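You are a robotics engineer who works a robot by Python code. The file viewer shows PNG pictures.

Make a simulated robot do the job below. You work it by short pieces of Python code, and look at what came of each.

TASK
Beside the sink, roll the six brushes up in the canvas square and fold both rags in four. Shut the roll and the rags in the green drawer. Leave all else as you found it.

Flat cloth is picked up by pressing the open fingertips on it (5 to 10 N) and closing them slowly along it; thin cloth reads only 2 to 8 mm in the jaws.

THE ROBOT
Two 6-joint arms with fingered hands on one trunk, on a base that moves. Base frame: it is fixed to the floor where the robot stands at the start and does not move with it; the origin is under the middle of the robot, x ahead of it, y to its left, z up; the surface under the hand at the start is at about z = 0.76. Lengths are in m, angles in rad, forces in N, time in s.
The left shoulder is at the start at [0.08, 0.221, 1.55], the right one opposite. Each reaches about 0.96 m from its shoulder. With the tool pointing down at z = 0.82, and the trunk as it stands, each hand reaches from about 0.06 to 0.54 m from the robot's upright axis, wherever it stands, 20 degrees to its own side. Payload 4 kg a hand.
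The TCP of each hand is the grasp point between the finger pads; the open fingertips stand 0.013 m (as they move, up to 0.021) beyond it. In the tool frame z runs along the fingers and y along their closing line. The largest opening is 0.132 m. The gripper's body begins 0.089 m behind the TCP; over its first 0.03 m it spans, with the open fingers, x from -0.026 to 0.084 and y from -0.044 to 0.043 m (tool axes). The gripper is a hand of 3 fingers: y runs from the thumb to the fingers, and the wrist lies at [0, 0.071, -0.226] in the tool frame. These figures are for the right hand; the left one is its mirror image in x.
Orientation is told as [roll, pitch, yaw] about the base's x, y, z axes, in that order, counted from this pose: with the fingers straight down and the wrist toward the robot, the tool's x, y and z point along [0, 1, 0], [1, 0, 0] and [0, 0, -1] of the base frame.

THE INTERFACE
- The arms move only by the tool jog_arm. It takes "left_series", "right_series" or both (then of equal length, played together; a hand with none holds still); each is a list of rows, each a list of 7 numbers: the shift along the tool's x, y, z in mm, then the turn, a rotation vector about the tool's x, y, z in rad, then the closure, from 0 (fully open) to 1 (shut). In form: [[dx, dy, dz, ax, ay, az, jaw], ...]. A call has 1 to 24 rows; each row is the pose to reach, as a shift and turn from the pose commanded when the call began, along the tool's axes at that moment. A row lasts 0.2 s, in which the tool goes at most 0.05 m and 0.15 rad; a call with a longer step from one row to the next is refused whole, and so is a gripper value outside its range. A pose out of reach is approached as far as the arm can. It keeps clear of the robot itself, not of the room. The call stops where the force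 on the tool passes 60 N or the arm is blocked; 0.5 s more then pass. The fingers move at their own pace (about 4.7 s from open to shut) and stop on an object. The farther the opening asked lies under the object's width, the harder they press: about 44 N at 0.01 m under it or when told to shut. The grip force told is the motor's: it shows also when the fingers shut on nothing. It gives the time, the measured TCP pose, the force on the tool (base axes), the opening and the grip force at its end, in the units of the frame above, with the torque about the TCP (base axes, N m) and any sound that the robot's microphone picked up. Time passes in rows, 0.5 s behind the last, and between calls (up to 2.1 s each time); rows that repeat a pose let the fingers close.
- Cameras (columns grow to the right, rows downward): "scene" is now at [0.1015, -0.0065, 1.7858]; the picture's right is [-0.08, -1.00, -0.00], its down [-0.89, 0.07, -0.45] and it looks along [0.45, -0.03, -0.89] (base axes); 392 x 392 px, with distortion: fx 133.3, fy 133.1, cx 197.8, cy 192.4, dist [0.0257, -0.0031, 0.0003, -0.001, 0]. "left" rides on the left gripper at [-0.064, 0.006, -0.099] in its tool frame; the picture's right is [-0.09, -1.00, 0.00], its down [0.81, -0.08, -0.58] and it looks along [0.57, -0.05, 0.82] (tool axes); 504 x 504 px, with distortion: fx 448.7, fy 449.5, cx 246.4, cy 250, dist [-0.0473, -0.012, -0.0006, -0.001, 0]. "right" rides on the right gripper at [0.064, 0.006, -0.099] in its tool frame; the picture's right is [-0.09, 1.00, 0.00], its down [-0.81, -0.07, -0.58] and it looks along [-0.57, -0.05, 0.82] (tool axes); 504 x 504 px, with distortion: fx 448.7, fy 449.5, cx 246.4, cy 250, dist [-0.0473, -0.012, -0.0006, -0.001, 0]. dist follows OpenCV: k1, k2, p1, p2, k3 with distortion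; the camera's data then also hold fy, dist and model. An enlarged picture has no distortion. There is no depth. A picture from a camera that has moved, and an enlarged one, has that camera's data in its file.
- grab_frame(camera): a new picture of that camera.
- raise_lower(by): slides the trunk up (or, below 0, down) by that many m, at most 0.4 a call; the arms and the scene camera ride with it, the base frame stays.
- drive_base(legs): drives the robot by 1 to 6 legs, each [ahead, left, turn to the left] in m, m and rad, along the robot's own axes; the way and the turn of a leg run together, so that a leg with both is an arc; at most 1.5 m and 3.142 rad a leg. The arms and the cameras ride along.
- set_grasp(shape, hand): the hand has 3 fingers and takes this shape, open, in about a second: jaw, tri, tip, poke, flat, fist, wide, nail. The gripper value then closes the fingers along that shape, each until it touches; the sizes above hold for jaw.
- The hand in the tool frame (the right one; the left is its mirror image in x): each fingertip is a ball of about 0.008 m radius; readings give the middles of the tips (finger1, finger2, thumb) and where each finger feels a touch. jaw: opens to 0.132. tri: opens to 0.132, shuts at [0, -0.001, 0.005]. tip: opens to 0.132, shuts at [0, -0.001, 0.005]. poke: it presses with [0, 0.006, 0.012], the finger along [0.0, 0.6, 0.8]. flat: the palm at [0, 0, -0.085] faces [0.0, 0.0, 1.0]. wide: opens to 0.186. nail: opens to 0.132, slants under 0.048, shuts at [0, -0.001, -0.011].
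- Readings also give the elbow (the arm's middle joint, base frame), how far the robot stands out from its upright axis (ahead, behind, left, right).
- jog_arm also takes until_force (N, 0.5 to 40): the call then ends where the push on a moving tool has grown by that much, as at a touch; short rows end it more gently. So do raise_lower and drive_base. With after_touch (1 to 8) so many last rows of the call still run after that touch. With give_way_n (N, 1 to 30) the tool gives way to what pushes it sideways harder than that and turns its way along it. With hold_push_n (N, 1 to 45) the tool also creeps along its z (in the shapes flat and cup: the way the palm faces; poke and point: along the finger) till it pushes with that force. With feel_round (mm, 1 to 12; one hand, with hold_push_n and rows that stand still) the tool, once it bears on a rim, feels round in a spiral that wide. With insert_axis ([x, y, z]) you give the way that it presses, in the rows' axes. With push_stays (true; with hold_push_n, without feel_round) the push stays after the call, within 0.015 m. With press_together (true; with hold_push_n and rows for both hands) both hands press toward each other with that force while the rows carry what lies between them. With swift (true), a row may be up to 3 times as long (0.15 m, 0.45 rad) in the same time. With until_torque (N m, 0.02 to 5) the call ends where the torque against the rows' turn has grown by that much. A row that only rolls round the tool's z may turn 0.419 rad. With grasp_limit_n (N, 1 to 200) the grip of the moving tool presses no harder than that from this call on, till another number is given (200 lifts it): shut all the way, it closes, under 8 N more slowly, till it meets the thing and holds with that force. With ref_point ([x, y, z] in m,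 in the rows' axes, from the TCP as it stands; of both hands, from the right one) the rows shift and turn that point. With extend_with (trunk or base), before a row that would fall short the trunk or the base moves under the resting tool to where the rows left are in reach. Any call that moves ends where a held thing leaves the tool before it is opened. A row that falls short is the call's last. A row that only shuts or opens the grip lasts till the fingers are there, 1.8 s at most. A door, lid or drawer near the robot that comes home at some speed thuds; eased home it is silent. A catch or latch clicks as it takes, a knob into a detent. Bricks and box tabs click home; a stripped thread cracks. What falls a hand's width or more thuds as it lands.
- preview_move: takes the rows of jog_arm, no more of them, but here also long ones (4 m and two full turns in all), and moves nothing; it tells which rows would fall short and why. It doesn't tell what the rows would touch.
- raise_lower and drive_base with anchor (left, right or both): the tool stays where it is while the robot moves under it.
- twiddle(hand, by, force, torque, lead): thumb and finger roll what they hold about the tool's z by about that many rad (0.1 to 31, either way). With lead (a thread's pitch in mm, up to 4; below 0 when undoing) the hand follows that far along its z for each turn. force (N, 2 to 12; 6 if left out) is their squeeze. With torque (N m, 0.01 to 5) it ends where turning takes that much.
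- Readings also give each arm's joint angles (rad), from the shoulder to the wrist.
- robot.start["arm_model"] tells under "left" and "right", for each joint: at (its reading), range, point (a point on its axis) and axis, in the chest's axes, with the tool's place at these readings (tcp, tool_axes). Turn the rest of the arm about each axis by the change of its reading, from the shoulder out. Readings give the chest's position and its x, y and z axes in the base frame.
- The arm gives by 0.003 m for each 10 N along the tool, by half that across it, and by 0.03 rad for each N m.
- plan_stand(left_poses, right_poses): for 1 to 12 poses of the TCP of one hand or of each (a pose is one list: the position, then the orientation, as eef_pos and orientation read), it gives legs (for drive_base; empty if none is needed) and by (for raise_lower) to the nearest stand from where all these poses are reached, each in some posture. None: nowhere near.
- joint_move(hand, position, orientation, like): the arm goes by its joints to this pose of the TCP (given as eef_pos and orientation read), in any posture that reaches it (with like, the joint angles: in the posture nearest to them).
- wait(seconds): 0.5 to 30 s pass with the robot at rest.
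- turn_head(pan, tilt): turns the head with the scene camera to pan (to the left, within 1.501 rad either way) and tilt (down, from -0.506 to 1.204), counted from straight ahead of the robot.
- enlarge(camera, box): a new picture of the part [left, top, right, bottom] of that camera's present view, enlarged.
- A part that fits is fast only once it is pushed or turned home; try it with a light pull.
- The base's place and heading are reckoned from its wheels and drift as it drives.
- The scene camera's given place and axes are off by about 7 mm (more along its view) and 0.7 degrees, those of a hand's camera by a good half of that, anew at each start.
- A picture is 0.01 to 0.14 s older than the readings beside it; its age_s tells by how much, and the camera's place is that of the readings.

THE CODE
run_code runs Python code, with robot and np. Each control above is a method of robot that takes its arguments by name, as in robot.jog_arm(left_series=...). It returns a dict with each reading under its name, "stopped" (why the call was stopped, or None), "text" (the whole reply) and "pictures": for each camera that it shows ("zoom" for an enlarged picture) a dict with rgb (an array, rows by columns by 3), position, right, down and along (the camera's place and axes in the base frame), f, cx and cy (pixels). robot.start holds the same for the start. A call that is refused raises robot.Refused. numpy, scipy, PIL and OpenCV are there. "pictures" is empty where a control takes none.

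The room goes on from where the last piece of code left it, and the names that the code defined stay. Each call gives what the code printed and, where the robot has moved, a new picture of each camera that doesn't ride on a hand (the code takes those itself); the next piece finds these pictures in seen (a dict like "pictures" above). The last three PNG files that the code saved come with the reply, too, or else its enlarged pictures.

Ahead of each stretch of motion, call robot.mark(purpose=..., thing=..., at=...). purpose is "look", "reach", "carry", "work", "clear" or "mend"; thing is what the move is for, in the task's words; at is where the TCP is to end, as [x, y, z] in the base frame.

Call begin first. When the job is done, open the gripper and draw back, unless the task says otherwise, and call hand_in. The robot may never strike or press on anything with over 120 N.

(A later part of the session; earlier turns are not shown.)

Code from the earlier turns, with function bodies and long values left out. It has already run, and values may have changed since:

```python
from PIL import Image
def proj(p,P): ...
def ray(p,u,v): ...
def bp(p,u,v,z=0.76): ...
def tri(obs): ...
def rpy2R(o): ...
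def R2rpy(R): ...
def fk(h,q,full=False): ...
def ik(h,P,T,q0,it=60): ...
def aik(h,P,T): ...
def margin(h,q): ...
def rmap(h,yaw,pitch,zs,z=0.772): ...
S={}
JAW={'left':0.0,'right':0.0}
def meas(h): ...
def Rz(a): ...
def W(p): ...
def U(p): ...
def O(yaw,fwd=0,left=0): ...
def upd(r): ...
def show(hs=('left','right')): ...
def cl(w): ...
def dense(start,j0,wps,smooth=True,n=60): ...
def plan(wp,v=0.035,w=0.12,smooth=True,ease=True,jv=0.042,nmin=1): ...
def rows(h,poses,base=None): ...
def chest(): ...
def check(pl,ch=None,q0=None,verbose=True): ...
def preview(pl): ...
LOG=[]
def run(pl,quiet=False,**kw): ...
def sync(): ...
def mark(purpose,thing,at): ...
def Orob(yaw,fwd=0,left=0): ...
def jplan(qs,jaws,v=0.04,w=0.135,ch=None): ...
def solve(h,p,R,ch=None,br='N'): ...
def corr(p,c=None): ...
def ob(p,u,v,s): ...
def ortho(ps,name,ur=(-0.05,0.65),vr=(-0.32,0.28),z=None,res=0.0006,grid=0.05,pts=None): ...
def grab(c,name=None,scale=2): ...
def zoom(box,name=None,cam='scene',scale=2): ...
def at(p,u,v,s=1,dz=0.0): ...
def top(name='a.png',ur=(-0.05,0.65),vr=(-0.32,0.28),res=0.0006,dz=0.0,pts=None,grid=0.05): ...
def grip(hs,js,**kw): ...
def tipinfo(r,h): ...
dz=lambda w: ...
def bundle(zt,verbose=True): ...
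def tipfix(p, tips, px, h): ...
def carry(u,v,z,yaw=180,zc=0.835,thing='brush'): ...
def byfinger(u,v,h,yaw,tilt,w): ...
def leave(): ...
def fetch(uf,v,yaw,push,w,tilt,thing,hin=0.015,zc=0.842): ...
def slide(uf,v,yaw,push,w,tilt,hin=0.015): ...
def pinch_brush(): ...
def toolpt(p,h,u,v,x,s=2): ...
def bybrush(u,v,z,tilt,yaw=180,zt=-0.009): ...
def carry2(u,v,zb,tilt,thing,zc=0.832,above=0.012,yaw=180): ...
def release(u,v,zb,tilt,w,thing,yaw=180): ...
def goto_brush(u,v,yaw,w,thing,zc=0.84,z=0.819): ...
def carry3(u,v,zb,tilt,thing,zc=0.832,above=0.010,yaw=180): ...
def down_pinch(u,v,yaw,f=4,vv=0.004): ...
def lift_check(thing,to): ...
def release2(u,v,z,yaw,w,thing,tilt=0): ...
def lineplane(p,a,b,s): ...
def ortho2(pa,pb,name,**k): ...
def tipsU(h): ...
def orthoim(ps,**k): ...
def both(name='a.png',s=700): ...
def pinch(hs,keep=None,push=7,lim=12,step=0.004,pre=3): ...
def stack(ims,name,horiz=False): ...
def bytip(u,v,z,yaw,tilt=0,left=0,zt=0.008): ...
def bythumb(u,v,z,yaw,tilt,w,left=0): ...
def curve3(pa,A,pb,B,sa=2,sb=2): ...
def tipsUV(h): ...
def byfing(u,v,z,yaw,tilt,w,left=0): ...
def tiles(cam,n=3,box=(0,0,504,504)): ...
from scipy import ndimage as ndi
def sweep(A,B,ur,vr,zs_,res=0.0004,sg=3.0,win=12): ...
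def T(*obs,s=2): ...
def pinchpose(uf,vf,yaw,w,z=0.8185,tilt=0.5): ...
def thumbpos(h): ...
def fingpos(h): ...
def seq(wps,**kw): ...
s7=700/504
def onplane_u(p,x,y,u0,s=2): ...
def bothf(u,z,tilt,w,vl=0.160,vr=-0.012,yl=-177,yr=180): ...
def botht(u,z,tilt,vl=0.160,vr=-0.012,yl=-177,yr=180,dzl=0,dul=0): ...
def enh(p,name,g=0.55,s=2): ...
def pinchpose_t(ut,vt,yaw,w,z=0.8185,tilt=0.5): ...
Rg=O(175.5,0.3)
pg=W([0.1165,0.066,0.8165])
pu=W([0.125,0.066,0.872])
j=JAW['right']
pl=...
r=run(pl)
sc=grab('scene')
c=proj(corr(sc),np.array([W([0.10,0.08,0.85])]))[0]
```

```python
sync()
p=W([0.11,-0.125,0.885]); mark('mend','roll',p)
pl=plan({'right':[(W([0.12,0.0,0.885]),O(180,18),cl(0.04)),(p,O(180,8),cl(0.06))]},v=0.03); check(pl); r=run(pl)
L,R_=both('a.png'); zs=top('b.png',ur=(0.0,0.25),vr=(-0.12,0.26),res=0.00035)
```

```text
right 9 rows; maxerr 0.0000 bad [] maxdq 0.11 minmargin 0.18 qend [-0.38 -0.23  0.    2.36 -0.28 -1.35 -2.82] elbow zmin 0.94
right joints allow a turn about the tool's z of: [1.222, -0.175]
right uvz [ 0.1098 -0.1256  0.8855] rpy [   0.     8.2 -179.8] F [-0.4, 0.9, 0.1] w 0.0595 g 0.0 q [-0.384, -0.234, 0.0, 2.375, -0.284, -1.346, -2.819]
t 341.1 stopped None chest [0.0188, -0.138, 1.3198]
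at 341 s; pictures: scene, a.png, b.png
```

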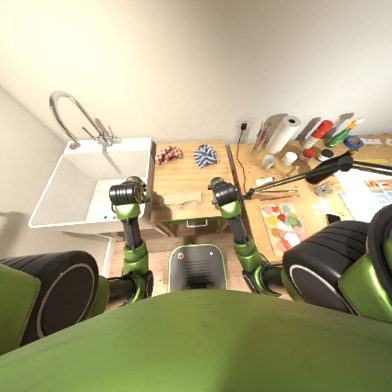

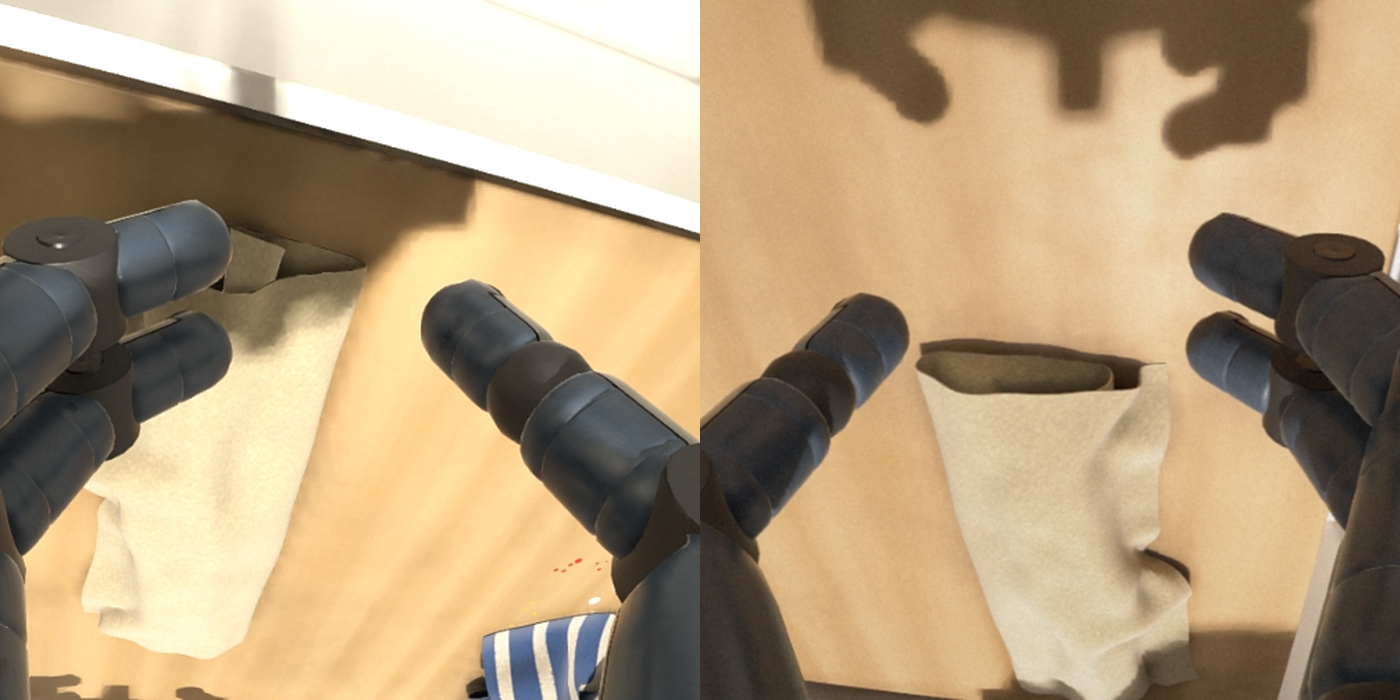

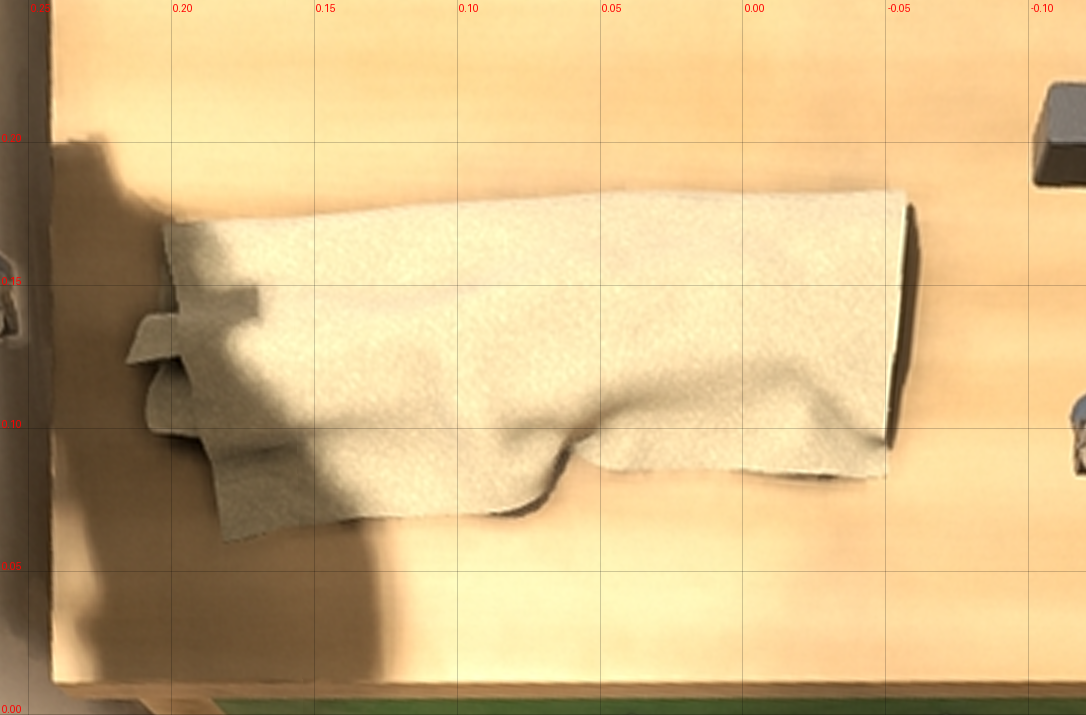

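```python
zr=zoom([150,215,350,415],'a.png',cam='right')
im=np.array(Image.open('a.png')).astype(float); im=np.clip((im/255)**0.6*255,0,255).astype('uint8'); Image.fromarray(im).save('a.png')
zr2=zoom([180,330,370,504],'b.png',cam='right')
zz=np.arange(0.800,0.840,0.001); ur=(0.05,0.19); vr=(-0.03,0.15)
sw=sweep(L,R_,ur,vr,zz,res=0.0005,win=10)
best=zz[sw.argmax(0)]; conf=sw.max(0)
for v in (0.0,0.03,0.06,0.09,0.12):
    j=int((vr[1]-v)/0.0005)
    print(v,' '.join('%.3f:%.3f(%.1f)'%(u,best[int((ur[1]-u)/0.0005),j],conf[int((ur[1]-u)/0.0005),j]) for u in np.arange(0.07,0.18,0.01)))
```

```text
0.0 0.070:0.814(0.2) 0.080:0.810(0.6) 0.090:0.812(0.4) 0.100:0.836(0.2) 0.110:0.823(0.2) 0.120:0.831(0.1) 0.130:0.807(0.2) 0.140:0.837(0.2) 0.150:0.800(0.1) 0.160:0.804(0.2) 0.170:0.804(0.1)
0.03 0.070:0.815(0.1) 0.080:0.800(0.2) 0.090:0.819(0.2) 0.100:0.819(0.3) 0.110:0.820(0.2) 0.120:0.829(0.2) 0.130:0.814(0.2) 0.140:0.832(0.3) 0.150:0.805(0.2) 0.160:0.802(0.2) 0.170:0.802(0.2)
0.06 0.070:0.826(0.3) 0.080:0.808(0.3) 0.090:0.808(0.2) 0.100:0.804(0.1) 0.110:0.835(0.2) 0.120:0.832(0.1) 0.130:0.823(0.2) 0.140:0.805(0.2) 0.150:0.805(0.2) 0.160:0.815(0.2) 0.170:0.809(0.5)
0.09 0.070:0.807(0.3) 0.080:0.833(0.3) 0.090:0.808(0.3) 0.100:0.809(0.4) 0.110:0.826(0.2) 0.120:0.822(0.1) 0.130:0.833(0.2) 0.140:0.815(0.2) 0.150:0.821(0.1) 0.160:0.814(0.2) 0.170:0.807(0.5)
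0.12 0.070:0.839(0.3) 0.080:0.838(0.2) 0.090:0.836(0.3) 0.100:0.836(0.5) 0.110:0.818(0.5) 0.120:0.837(0.1) 0.130:0.820(0.2) 0.140:0.827(0.2) 0.150:0.833(0.2) 0.160:0.811(0.3) 0.170:0.808(0.7)
at 341 s; pictures: a.png, b.png
```

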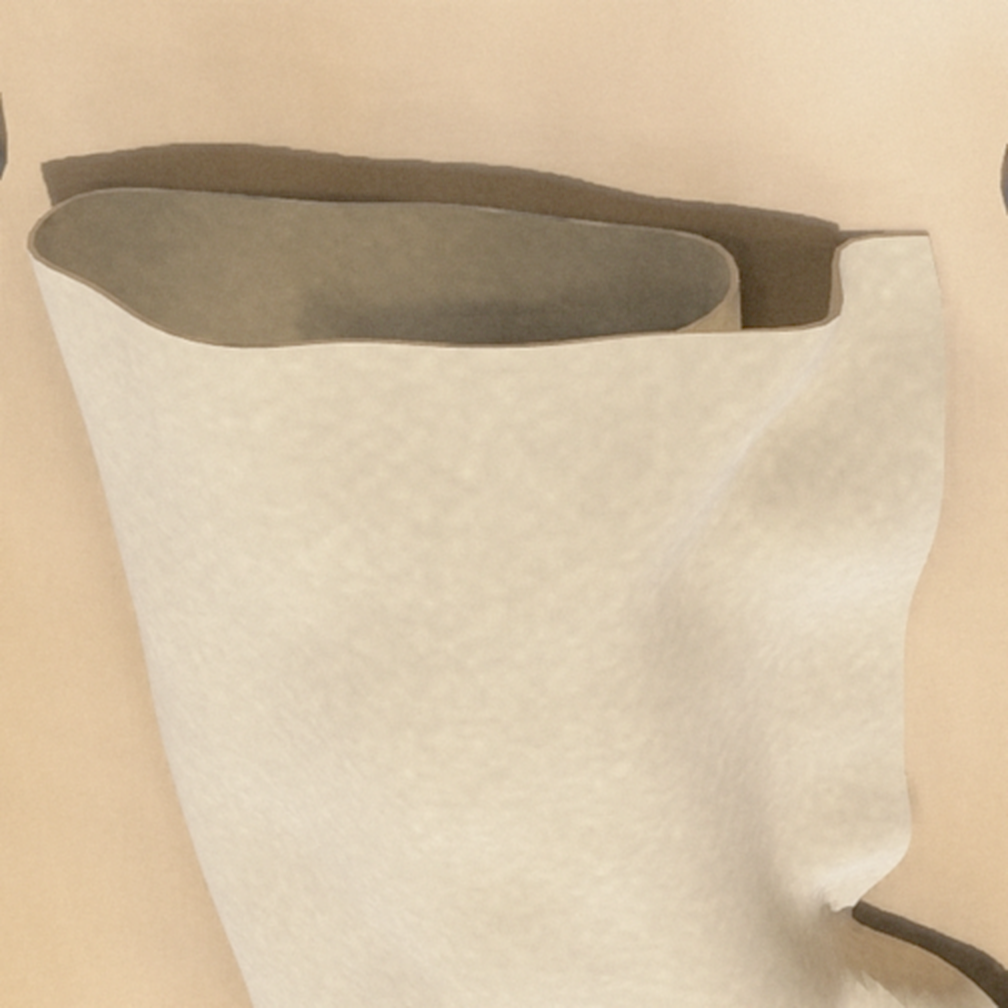

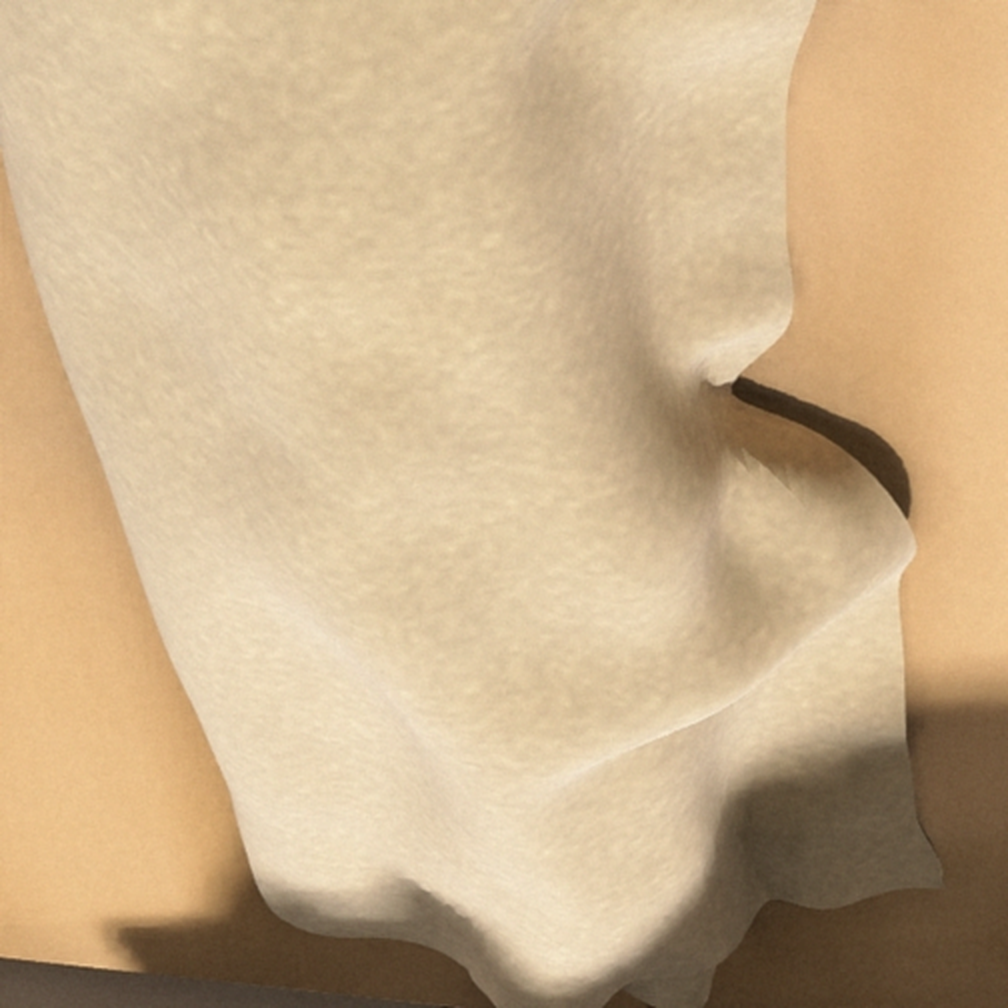

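```python
show()
def avg(cam,box,n=4):
    zs=[zoom(box,cam=cam) for i in range(n)]; z=dict(zs[0]); z['rgb']=np.mean([q['rgb'] for q in zs],0); return z
def stretch(z,name,lo,hi,sg=1.5,scale=2):
    g=ndi.gaussian_filter(z['rgb'].astype(float).mean(2),sg); g=np.clip((g-lo)/(hi-lo),0,1)*255
    Image.fromarray(g.astype('uint8')).resize((g.shape[1]*scale,g.shape[0]*scale),Image.LANCZOS).save(name)
sc=grab('scene'); c=proj(corr(sc),np.array([W([0.125,0.075,0.82])]))[0]
zA=avg('scene',[c[0]-24,c[1]-24,c[0]+24,c[1]+24]); print(np.percentile(zA['rgb'].mean(2)[170:240,100:300],[1,10,50,90,99]))
g=zA['rgb'].mean(2)[170:240,100:300]; stretch(zA,'a.png',np.percentile(g,50)-22,np.percentile(g,99)+2,1.5,3)
zB=avg('left',[30,180,330,480]); g=zB['rgb'].mean(2)[200:450,150:280]; stretch(zB,'b.png',np.percentile(g,50)-30,np.percentile(g,99)+2,2)
zC=avg('right',[130,240,394,504]); g=zC['rgb'].mean(2)[130:400,180:300]; stretch(zC,'c.png',np.percentile(g,50)-30,np.percentile(g,99)+8,2)
```

```text
left uvz [0.1257 0.2389 0.9149] rpy [   1.8    8.7 -167.9] F [-1.3, 0.1, -0.4] w 0.0342 g 0.1 q [0.023, -0.206, 0.0, 2.445, -0.122, -1.396, -2.972]
right uvz [ 0.1098 -0.1256  0.8855] rpy [   0.     8.2 -179.8] F [-0.4, 0.9, 0.1] w 0.0595 g 0.0 q [-0.384, -0.234, 0.0, 2.375, -0.284, -1.346, -2.819]
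t 341.1 stopped None chest [0.0188, -0.138, 1.3198]
[149.99916667 198.25       224.58333333 230.33333333 234.        ]
at 341 s; pictures: a.png, b.png, c.png
```

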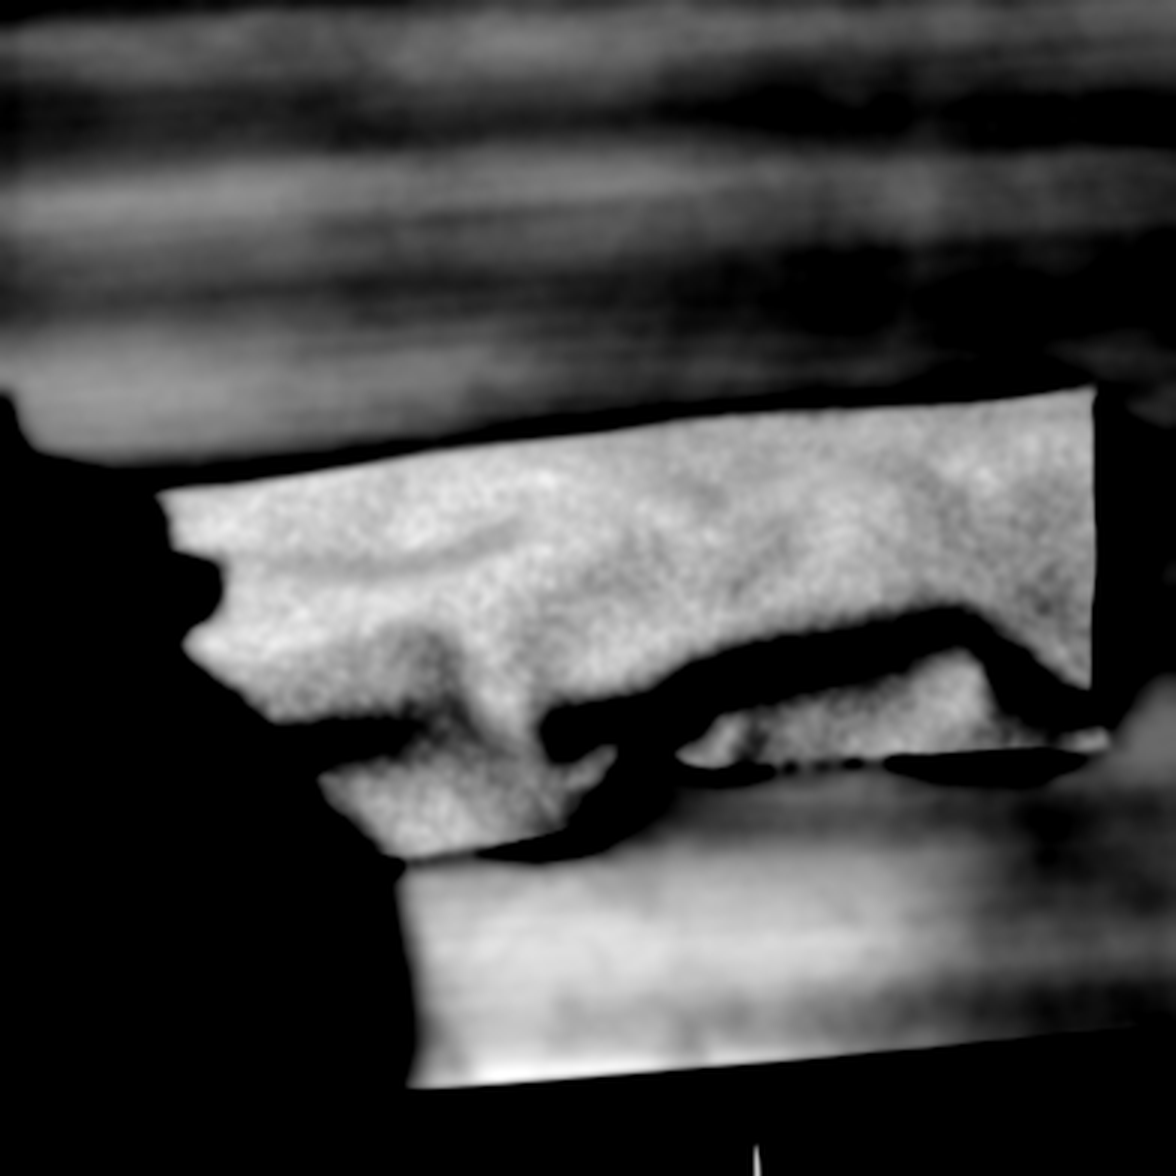

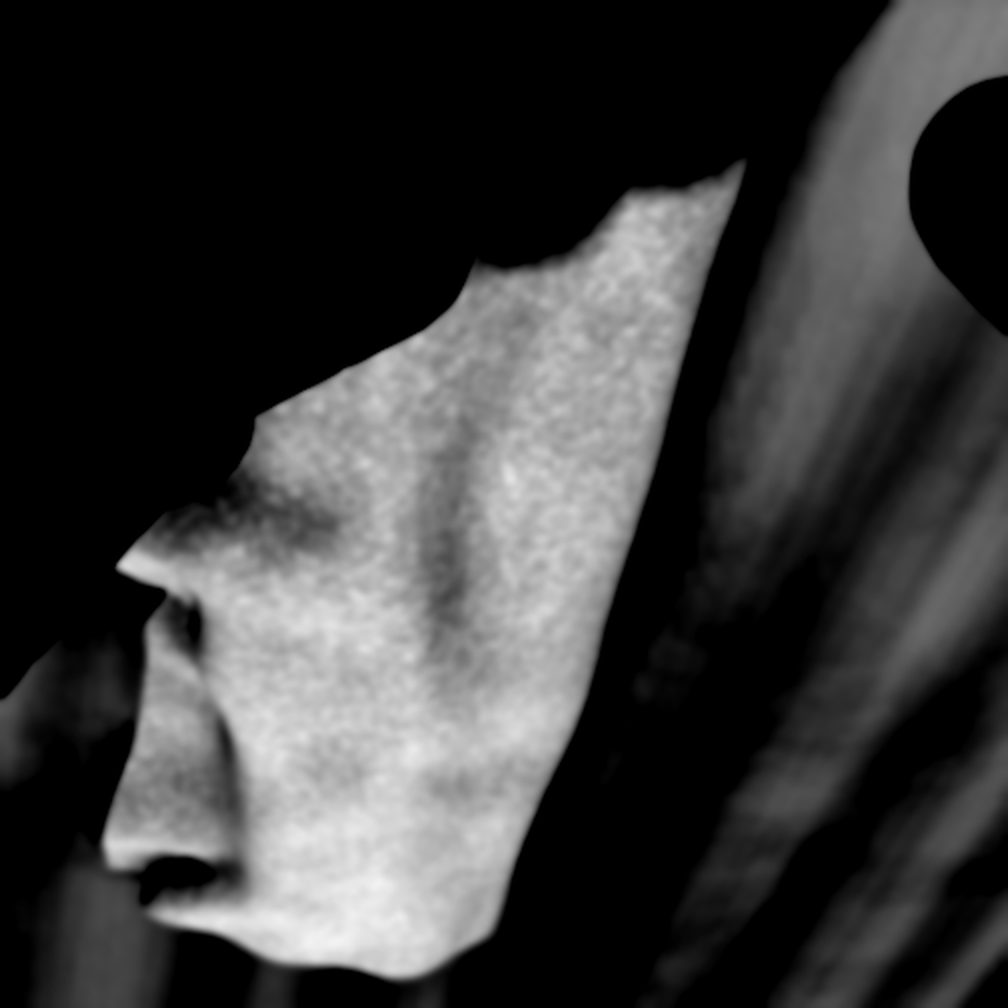

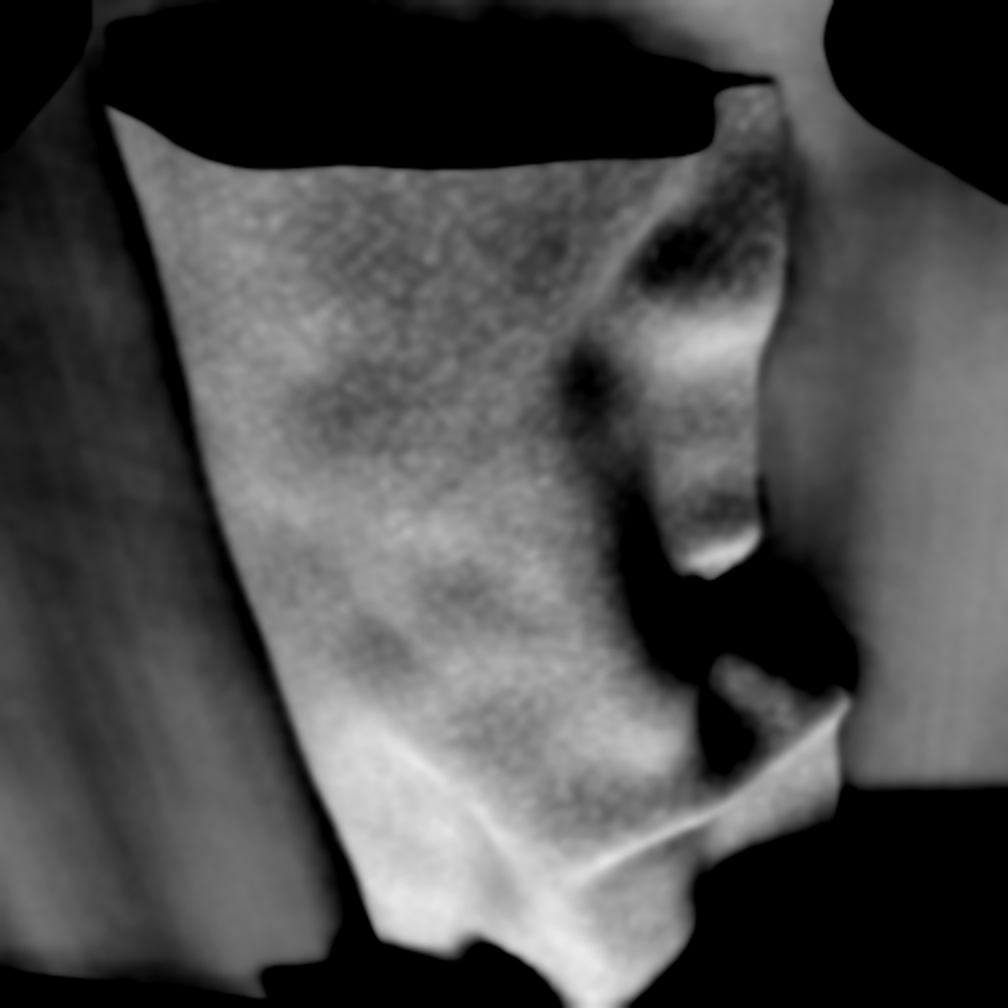

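```python
sync()
for p in [(485,590),(488,640),(440,600),(460,500),(462,440),(425,470)]: print('R',p,np.round(at(R_,*p,s7,0.002),3))
fl=lambda u,z: byfing(u,0.156,z,-175,24,0.085)
fr=lambda u,z: byfing(u,0.000,z,180,24,0.085)
wl=[byfing(0.080,0.185,0.865,-173,20,0.075),fl(0.0775,0.825),fl(0.0775,0.8125)]
wr=[byfing(0.085,-0.035,0.860,180,20,0.080),fr(0.092,0.825),fr(0.092,0.8125)]
pl=plan({'left':wl,'right':wr},v=0.025); res=check(pl)
for h in pl:
  for p,R,j in pl[h]:
    w=0.132*(1-j); print(h,np.round(U(p+R@np.array([0,w/2+0.008,0.005])),3),np.round(U(p+R@np.array([0,-w/2-0.0088,0.004])),3))
```

```text
R (485, 590) [0.07  0.09  0.802]
R (488, 640) [0.066 0.138 0.802]
R (440, 600) [0.093 0.102 0.802]
R (460, 500) [0.084 0.023 0.802]
R (462, 440) [ 0.084 -0.014  0.802]
R (425, 470) [0.099 0.004 0.802]
left 11 rows; maxerr 0.0002 bad [] maxdq 0.10 minmargin 0.03 qend [-0.32 -0.46  0.    2.28 -0.49 -0.8  -2.57] elbow zmin 0.94
right 11 rows; maxerr 0.0001 bad [] maxdq 0.09 minmargin 0.20 qend [-0.8  -0.18  0.    2.06 -0.81 -1.09 -2.27] elbow zmin 0.94
min wrist dist 0.155
left [0.1   0.233 0.905] [0.153 0.244 0.915]
left [0.097 0.23  0.903] [0.156 0.242 0.915]
left [0.095 0.226 0.899] [0.158 0.237 0.914]
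left [0.092 0.219 0.894] [0.16  0.231 0.912]
left [0.089 0.211 0.888] [0.161 0.223 0.91 ]
left [0.086 0.203 0.881] [0.163 0.214 0.906]
left [0.082 0.193 0.873] [0.164 0.205 0.901]
left [0.08  0.183 0.863] [0.166 0.194 0.896]
left [0.078 0.166 0.847] [0.168 0.176 0.884]
left [0.077 0.156 0.824] [0.17  0.165 0.867]
left [0.077 0.156 0.812] [0.17  0.165 0.855]
right [ 0.073 -0.121  0.874] [ 0.15  -0.121  0.888]
right [ 0.074 -0.112  0.873] [ 0.153 -0.112  0.889]
right [ 0.075 -0.101  0.871] [ 0.157 -0.101  0.89 ]
right [ 0.077 -0.089  0.87 ] [ 0.16  -0.089  0.891]
right [ 0.079 -0.076  0.867] [ 0.164 -0.076  0.892]
right [ 0.081 -0.062  0.865] [ 0.168 -0.062  0.893]
right [ 0.083 -0.047  0.862] [ 0.172 -0.047  0.894]
right [ 0.086 -0.032  0.859] [ 0.176 -0.032  0.894]
right [ 0.09  -0.012  0.845] [ 0.181 -0.012  0.884]
right [0.092 0.    0.824] [ 0.185 -0.     0.867]
right [0.092 0.    0.812] [ 0.185 -0.     0.855]
at 341 s; pictures: none, as the robot has not moved
```

```python
mark('mend','canvas square',wl[-1][0])
r=run(pl,quiet=True); F0={h:np.array(S[h+'_ft_force']) for h in pl}
r=run({'left':[fl(0.0775,0.8100),fl(0.0775,0.8087),fl(0.0775,0.8087)],'right':[fr(0.092,0.8100),fr(0.092,0.8087),fr(0.092,0.8087)]})
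print(F0)
for h in pl: print(h,[np.round(t,4) for t in tipsU(h)])
L,R_=both('a.png')
```

```text
left joints allow a turn about the tool's z of: [0.175, -1.745] | right joints allow a turn about the tool's z of: [1.396, -0.524]
left joints allow a turn about the tool's z of: [0.175, -1.745] | right joints allow a turn about the tool's z of: [1.396, -0.524]
left uvz [0.1207 0.1601 0.8352] rpy [   2.1   23.7 -174.7] F [-0.2, 0.2, 3.0] w 0.0858 g 0.1 q [-0.319, -0.466, 0.0, 2.279, -0.492, -0.794, -2.567]
right uvz [1.360e-01 5.000e-04 8.342e-01] rpy [-1.000e-01  2.370e+01  1.797e+02] F [-1.3, 1.1, 3.4] w 0.0838 g 0.0 q [-0.812, -0.178, 0.0, 2.059, -0.817, -1.101, -2.255]
t 344.9 stopped None chest [0.0178, -0.1379, 1.3198]
{'left': array([ 0.8,  0.3, -0.3]), 'right': array([-0.8,  1.4,  0.9])}
left [array([0.0773, 0.1681, 0.8115]), array([0.0779, 0.144 , 0.8105]), array([0.1698, 0.1649, 0.8519])]
right [array([ 0.0924, -0.0114,  0.8101]), array([0.0927, 0.0127, 0.8099]), array([1.839e-01, 2.000e-04, 8.508e-01])]
at 345 s; pictures: scene, a.png
```

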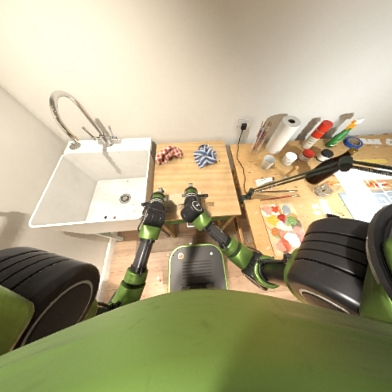

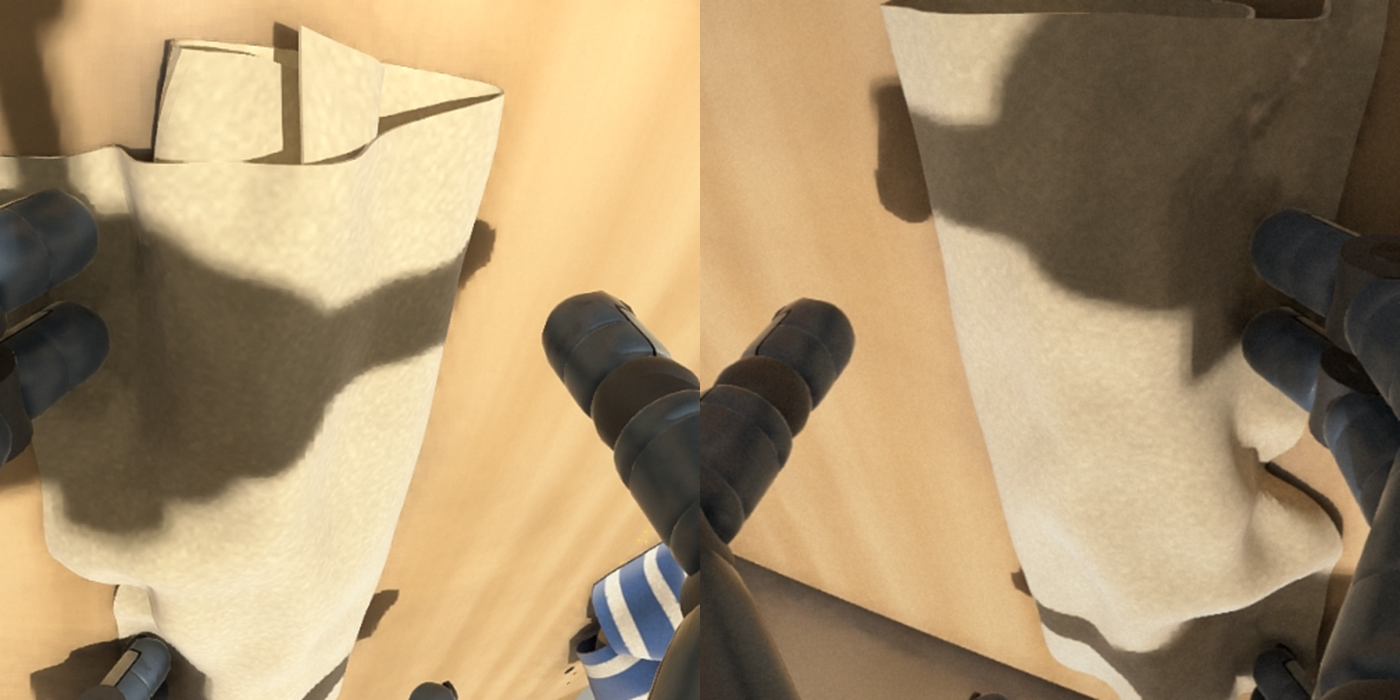

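```python
wl=[byfing(0.0475,0.159,0.8085,-175,24,0.085)]; wr=[byfing(0.062,-0.003,0.8085,180,24,0.085)]
mark('work','canvas square',wl[-1][0])
pl=plan({'left':wl,'right':wr},v=0.007); check(pl); r=run(pl)
L,R_=both('a.png')
sc=grab('scene'); c=proj(corr(sc),np.array([W([0.11,0.075,0.82])]))[0]
z1=zoom([c[0]-24,c[1]-24,c[0]+24,c[1]+24],'c.png')
```

```text
left 6 rows; maxerr 0.0001 bad [] maxdq 0.02 minmargin 0.25 qend [-0.36 -0.54  0.    2.32 -0.55 -0.78 -2.49] elbow zmin 0.97
right 6 rows; maxerr 0.0001 bad [] maxdq 0.01 minmargin 0.46 qend [-0.87 -0.24  0.    2.11 -0.86 -1.13 -2.21] elbow zmin 0.94
min wrist dist 0.156
left joints allow a turn about the tool's z of: [0.175, -1.745] | right joints allow a turn about the tool's z of: [1.222, -0.524]
left uvz [0.0912 0.1629 0.8355] rpy [   2.1   23.8 -174.7] F [1.1, 0.6, 4.3] w 0.0864 g 0.0 q [-0.358, -0.553, 0.0, 2.33, -0.553, -0.778, -2.494]
right uvz [ 0.1055 -0.0027  0.8344] rpy [-1.000e-01  2.370e+01  1.797e+02] F [0.4, 1.5, 3.2] w 0.0838 g 0.0 q [-0.881, -0.239, 0.0, 2.115, -0.862, -1.145, -2.199]
t 346.7 stopped None chest [0.018, -0.138, 1.3198]
at 347 s; pictures: scene, a.png, c.png
```

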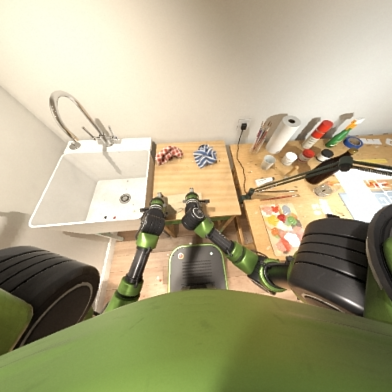

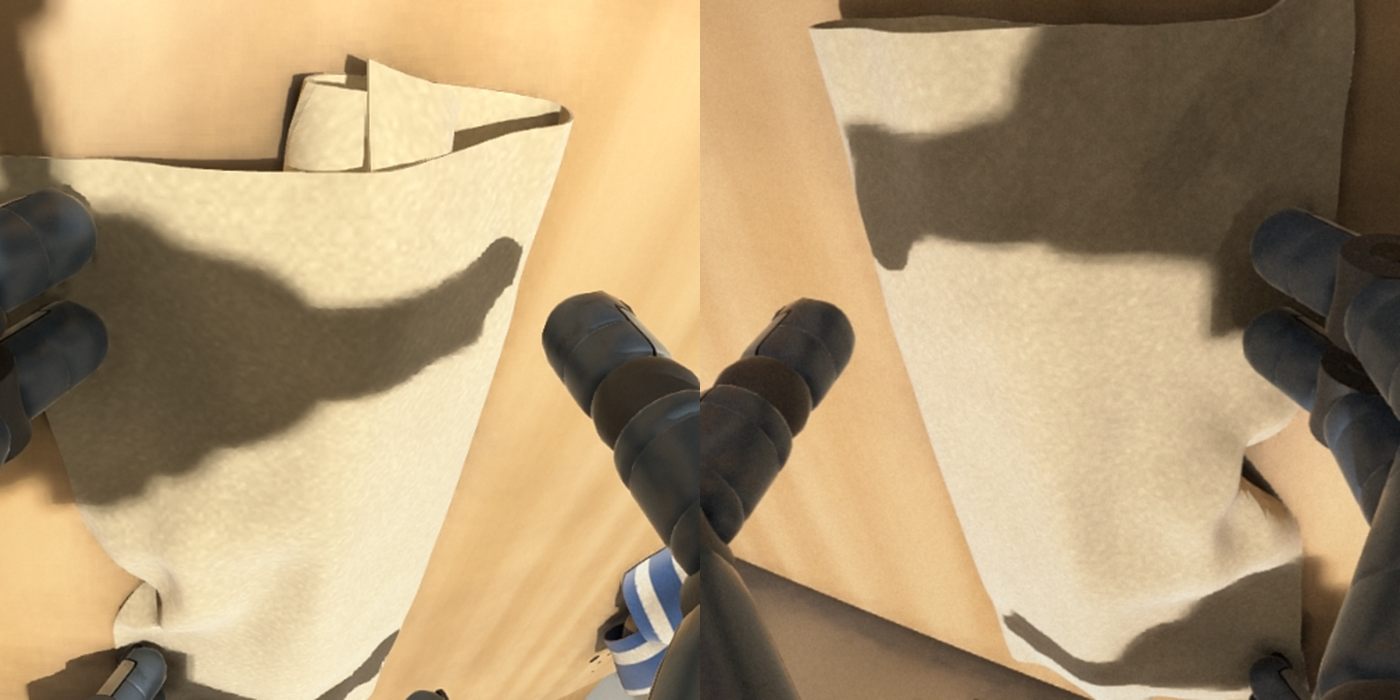

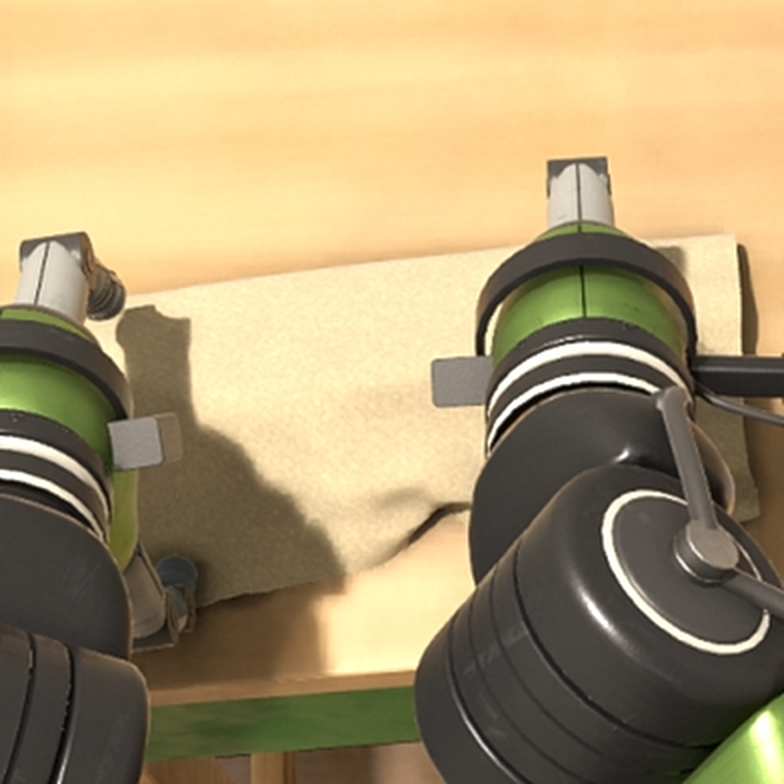

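```python
for n,p in [('near fold',(298,95)),('inner corner',(368,60)),('apex',(455,100)),('far fold',(571,120)),('far mid',(480,400)),('far r',(410,620))]:
    print(n,[np.round(at(L,*p,s7,dz),3) for dz in (0.004,0.012,0.02)])
for n,p in [('far end',(111,28)),('far mid',(200,330)),('far l',(300,610))]:
    print(n,[np.round(at(R_,*p,s7,dz),3) for dz in (0.004,0.012,0.02)])
ortho([z1],'b.png',ur=(0.0,0.22),vr=(-0.08,0.24),z=0.812,res=0.0003,grid=0.02)
zl=zoom([190,10,430,250],'a.png',cam='left')
```

```text
near fold [array([0.092, 0.195, 0.804]), array([0.089, 0.197, 0.812]), array([0.086, 0.199, 0.82 ])]
inner corner [array([0.106, 0.203, 0.804]), array([0.102, 0.205, 0.812]), array([0.097, 0.206, 0.82 ])]
apex [array([0.129, 0.197, 0.804]), array([0.123, 0.199, 0.812]), array([0.117, 0.201, 0.82 ])]
far fold [array([0.165, 0.196, 0.804]), array([0.157, 0.198, 0.812]), array([0.148, 0.2  , 0.82 ])]
far mid [array([0.172, 0.104, 0.804]), array([0.163, 0.112, 0.812]), array([0.154, 0.12 , 0.82 ])]
far r [array([ 0.185, -0.033,  0.804]), array([ 0.175, -0.016,  0.812]), array([0.165, 0.002, 0.82 ])]
far end [array([ 0.174, -0.057,  0.804]), array([ 0.166, -0.058,  0.812]), array([ 0.159, -0.059,  0.82 ])]
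far mid [array([0.172, 0.03 , 0.804]), array([0.165, 0.023, 0.812]), array([0.157, 0.017, 0.82 ])]
far l [array([0.161, 0.178, 0.804]), array([0.154, 0.162, 0.812]), array([0.147, 0.146, 0.82 ])]
at 347 s; pictures: b.png, a.png
```

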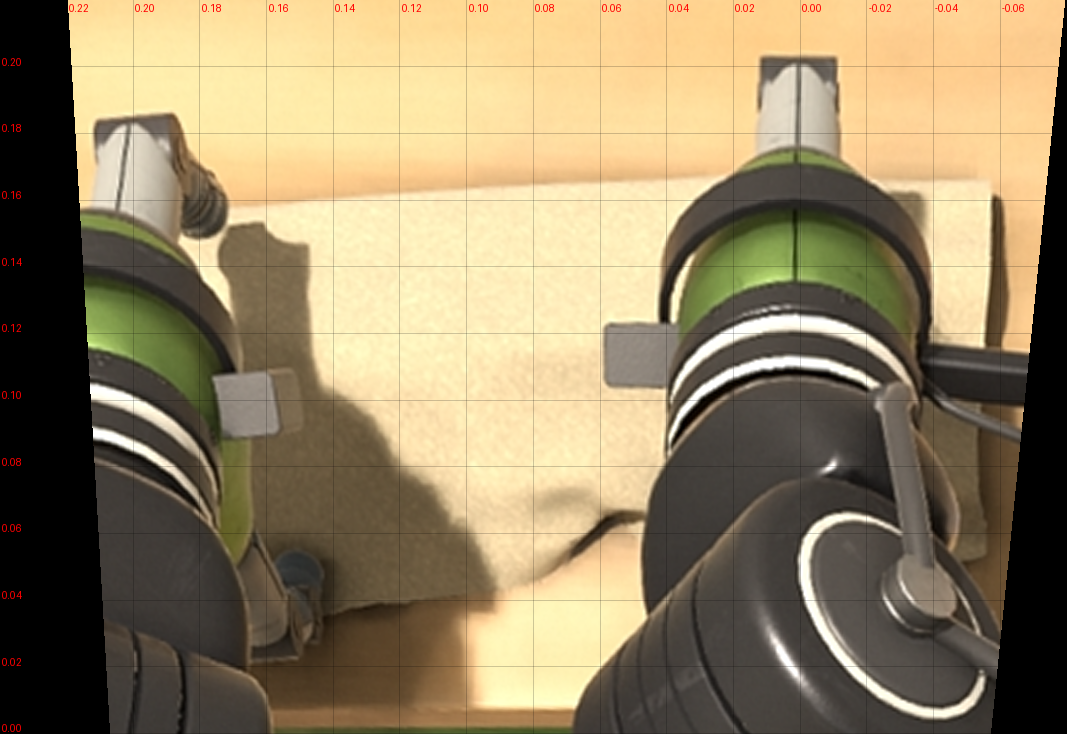

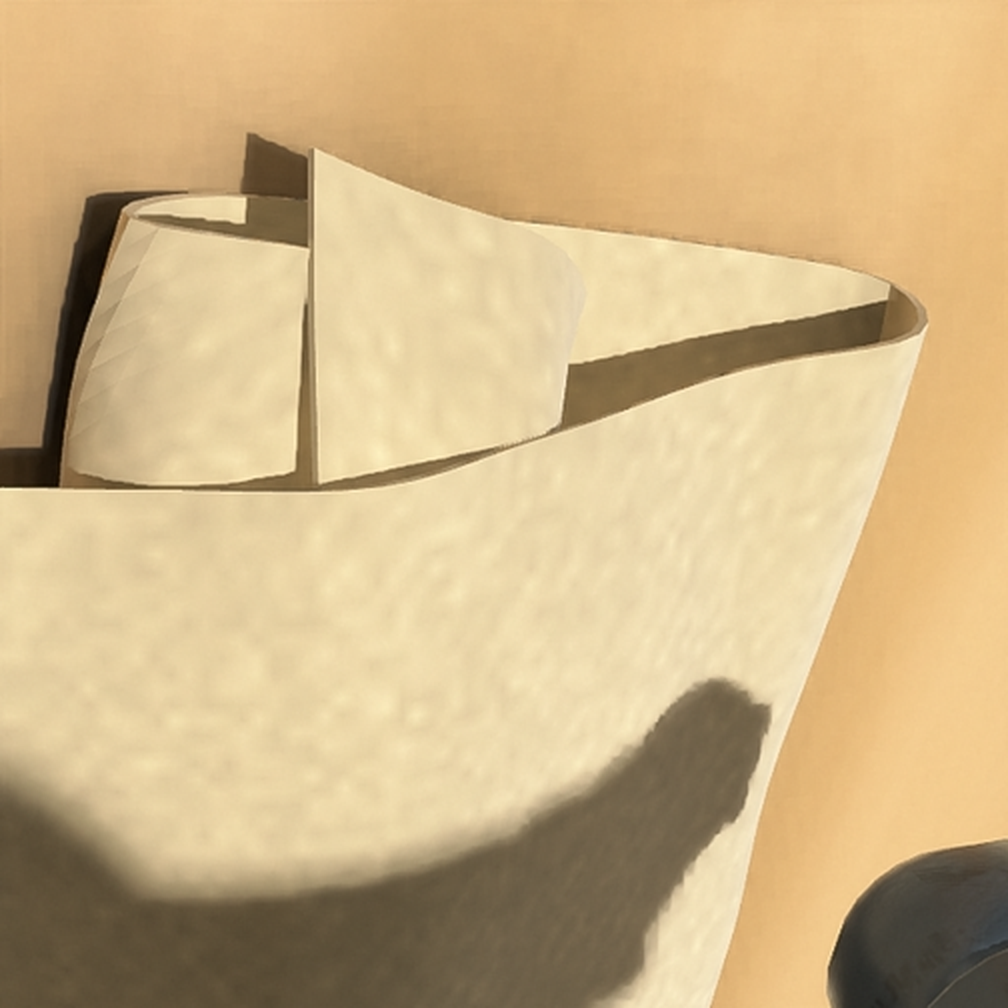

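```python
fL=lambda u,z,t,w,v=0.159: byfing(u,v,z,-176,t,w)
fR=lambda u,z,t,w,v=-0.003: byfing(u,v,z,180,t,w)
wl=[fL(0.0475,0.8088,20,0.108),fL(0.0475,0.8099,0,0.108),fL(0.0475,0.8099,0,0.093),fL(0.014,0.8099,0,0.093,0.160),fL(-0.003,0.8105,0,0.092,0.160)]
wr=[fR(0.062,0.8088,20,0.103),fR(0.062,0.8099,0,0.103),fR(0.062,0.8099,0,0.091),fR(0.018,0.8099,0,0.091,-0.006),fR(-0.003,0.8105,0,0.090,-0.007)]
pl=plan({'left':wl,'right':wr},v=0.011,w=0.08,jv=0.04); res=check(pl)
for h in pl:
  print(h,[(np.round(U(p+R@np.array([0,0.066*(1-j)+0.008,0.005]))[[0,2]],4).tolist(),np.round(U(p+R@np.array([0,-0.066*(1-j)-0.0088,0.004]))[[0,2]],4).tolist()) for p,R,j in pl[h]])
```

```text
left 19 rows; maxerr 0.0002 bad [] maxdq 0.10 minmargin 0.14 qend [-0.28 -0.4   0.    2.32 -0.23 -1.26 -2.8 ] elbow zmin 0.95
right 19 rows; maxerr 0.0001 bad [] maxdq 0.09 minmargin 0.43 qend [-0.79 -0.17  0.    2.14 -0.47 -1.44 -2.43] elbow zmin 0.94
min wrist dist 0.161
left [([0.0479, 0.8087], [0.1428, 0.8511]), ([0.0484, 0.8088], [0.1488, 0.8518]), ([0.0486, 0.8089], [0.1544, 0.8522]), ([0.0483, 0.8088], [0.1596, 0.8523]), ([0.0475, 0.8089], [0.1642, 0.8522]), ([0.0474, 0.8108], [0.1671, 0.8448]), ([0.0475, 0.8095], [0.1695, 0.8341]), ([0.0477, 0.8078], [0.1712, 0.8229]), ([0.0476, 0.8083], [0.172, 0.8137]), ([0.0485, 0.8099], [0.1702, 0.8109]), ([0.0488, 0.8099], [0.1654, 0.8109]), ([0.0479, 0.8099], [0.1594, 0.8109]), ([0.0417, 0.8099], [0.1512, 0.8109]), ([0.0337, 0.8099], [0.1433, 0.8109]), ([0.0259, 0.8099], [0.1355, 0.8109]), ([0.018, 0.8099], [0.1276, 0.8109]), ([0.0098, 0.81], [0.1191, 0.811]), ([0.0013, 0.8103], [0.1101, 0.8113]), ([-0.003, 0.8105], [0.1055, 0.8115])]
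right [([0.0623, 0.8085], [0.157, 0.8509]), ([0.0626, 0.8085], [0.1617, 0.851]), ([0.0627, 0.8086], [0.1662, 0.851]), ([0.0625, 0.8087], [0.1704, 0.8509]), ([0.062, 0.8089], [0.1743, 0.8506]), ([0.0618, 0.8107], [0.1771, 0.8435]), ([0.062, 0.8095], [0.1794, 0.8332]), ([0.0621, 0.8079], [0.1811, 0.8224]), ([0.0621, 0.8083], [0.1818, 0.8136]), ([0.0628, 0.8099], [0.1804, 0.8109]), ([0.0632, 0.8099], [0.1766, 0.8109]), ([0.0624, 0.8099], [0.1718, 0.8109]), ([0.0553, 0.8099], [0.1631, 0.8109]), ([0.0446, 0.8099], [0.1524, 0.8109]), ([0.0339, 0.8099], [0.1417, 0.8109]), ([0.0232, 0.8099], [0.131, 0.8109]), ([0.0127, 0.81], [0.1202, 0.811]), ([0.0022, 0.8103], [0.1093, 0.8113]), ([-0.003, 0.8105], [0.1038, 0.8115])]
at 347 s; pictures: none, as the robot has not moved
```

```python
def sub(pts,f=None,n=6):
    """pts: list of parameter tuples (first = present); returns densified poses by f"""
    f=f or byfing; P=np.array(pts,float); out=[]
    for a,b in zip(P[:-1],P[1:]):
        for k in range(1,n+1): out.append(f(*(a+(b-a)*k/n)))
    return out
def tipsOf(pl):
    for h in pl: print(h,[(np.round(U(p+R@np.array([0,0.066*(1-j)+0.008,0.005]))[[0,2]],4).tolist(),np.round(U(p+R@np.array([0,-0.066*(1-j)-0.0088,0.004]))[[0,2]],3).tolist()) for p,R,j in pl[h]])
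wl=sub([(0.0475,0.159,0.8085,-175,24,0.085),(0.0475,0.159,0.8091,-176,17,0.108),(0.0475,0.159,0.8100,-176,0,0.108),(0.0475,0.159,0.8100,-176,0,0.093),(0.014,0.160,0.8100,-176,0,0.093),(-0.003,0.160,0.8105,-176,0,0.092)])
wr=sub([(0.062,-0.003,0.8085,180,24,0.085),(0.062,-0.003,0.8091,180,17,0.103),(0.062,-0.003,0.8100,180,0,0.103),(0.062,-0.003,0.8100,180,0,0.091),(0.018,-0.006,0.8100,180,0,0.091),(-0.003,-0.007,0.8105,180,0,0.090)])
pl=plan({'left':wl,'right':wr},v=0.011,w=0.08,jv=0.04); res=check(pl)
zmin=min(U(p+R@np.array([0,0.066*(1-j)+0.008,0.005]))[2] for h in pl for p,R,j in pl[h]); print(zmin)
if zmin>0.8083:
    mark('mend','roll',wl[-1][0]); r=run(pl)
    L,R_=both('a.png')
    sc=grab('scene'); c=proj(corr(sc),np.array([W([0.06,0.075,0.82])]))[0]
    z1=zoom([c[0]-24,c[1]-24,c[0]+24,c[1]+24],'c.png')
```

```text
left 18 rows; maxerr 0.0002 bad [] maxdq 0.10 minmargin 0.15 qend [-0.28 -0.4   0.    2.32 -0.23 -1.26 -2.8 ] elbow zmin 0.95
right 18 rows; maxerr 0.0002 bad [] maxdq 0.09 minmargin 0.43 qend [-0.79 -0.17  0.    2.14 -0.47 -1.44 -2.43] elbow zmin 0.94
min wrist dist 0.161
0.8085656846224286
left joints allow a turn about the tool's z of: [0.175, -1.222] | right joints allow a turn about the tool's z of: [0.873, -0.524]
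left uvz [0.051  0.164  0.8158] rpy [-2.000e-01 -1.000e-01 -1.759e+02] F [-0.8, 0.2, -0.1] w 0.0928 g 0.0 q [-0.281, -0.41, 0.0, 2.328, -0.241, -1.262, -2.791]
right uvz [ 0.0501 -0.0062  0.815 ] rpy [ 1.000e-01 -4.000e-01  1.798e+02] F [0.1, -0.1, -0.3] w 0.0909 g 0.1 q [-0.798, -0.171, 0.0, 2.14, -0.478, -1.457, -2.417]
t 350.9 stopped None chest [0.0184, -0.1378, 1.3198]
at 351 s; pictures: scene, a.png, c.png
```

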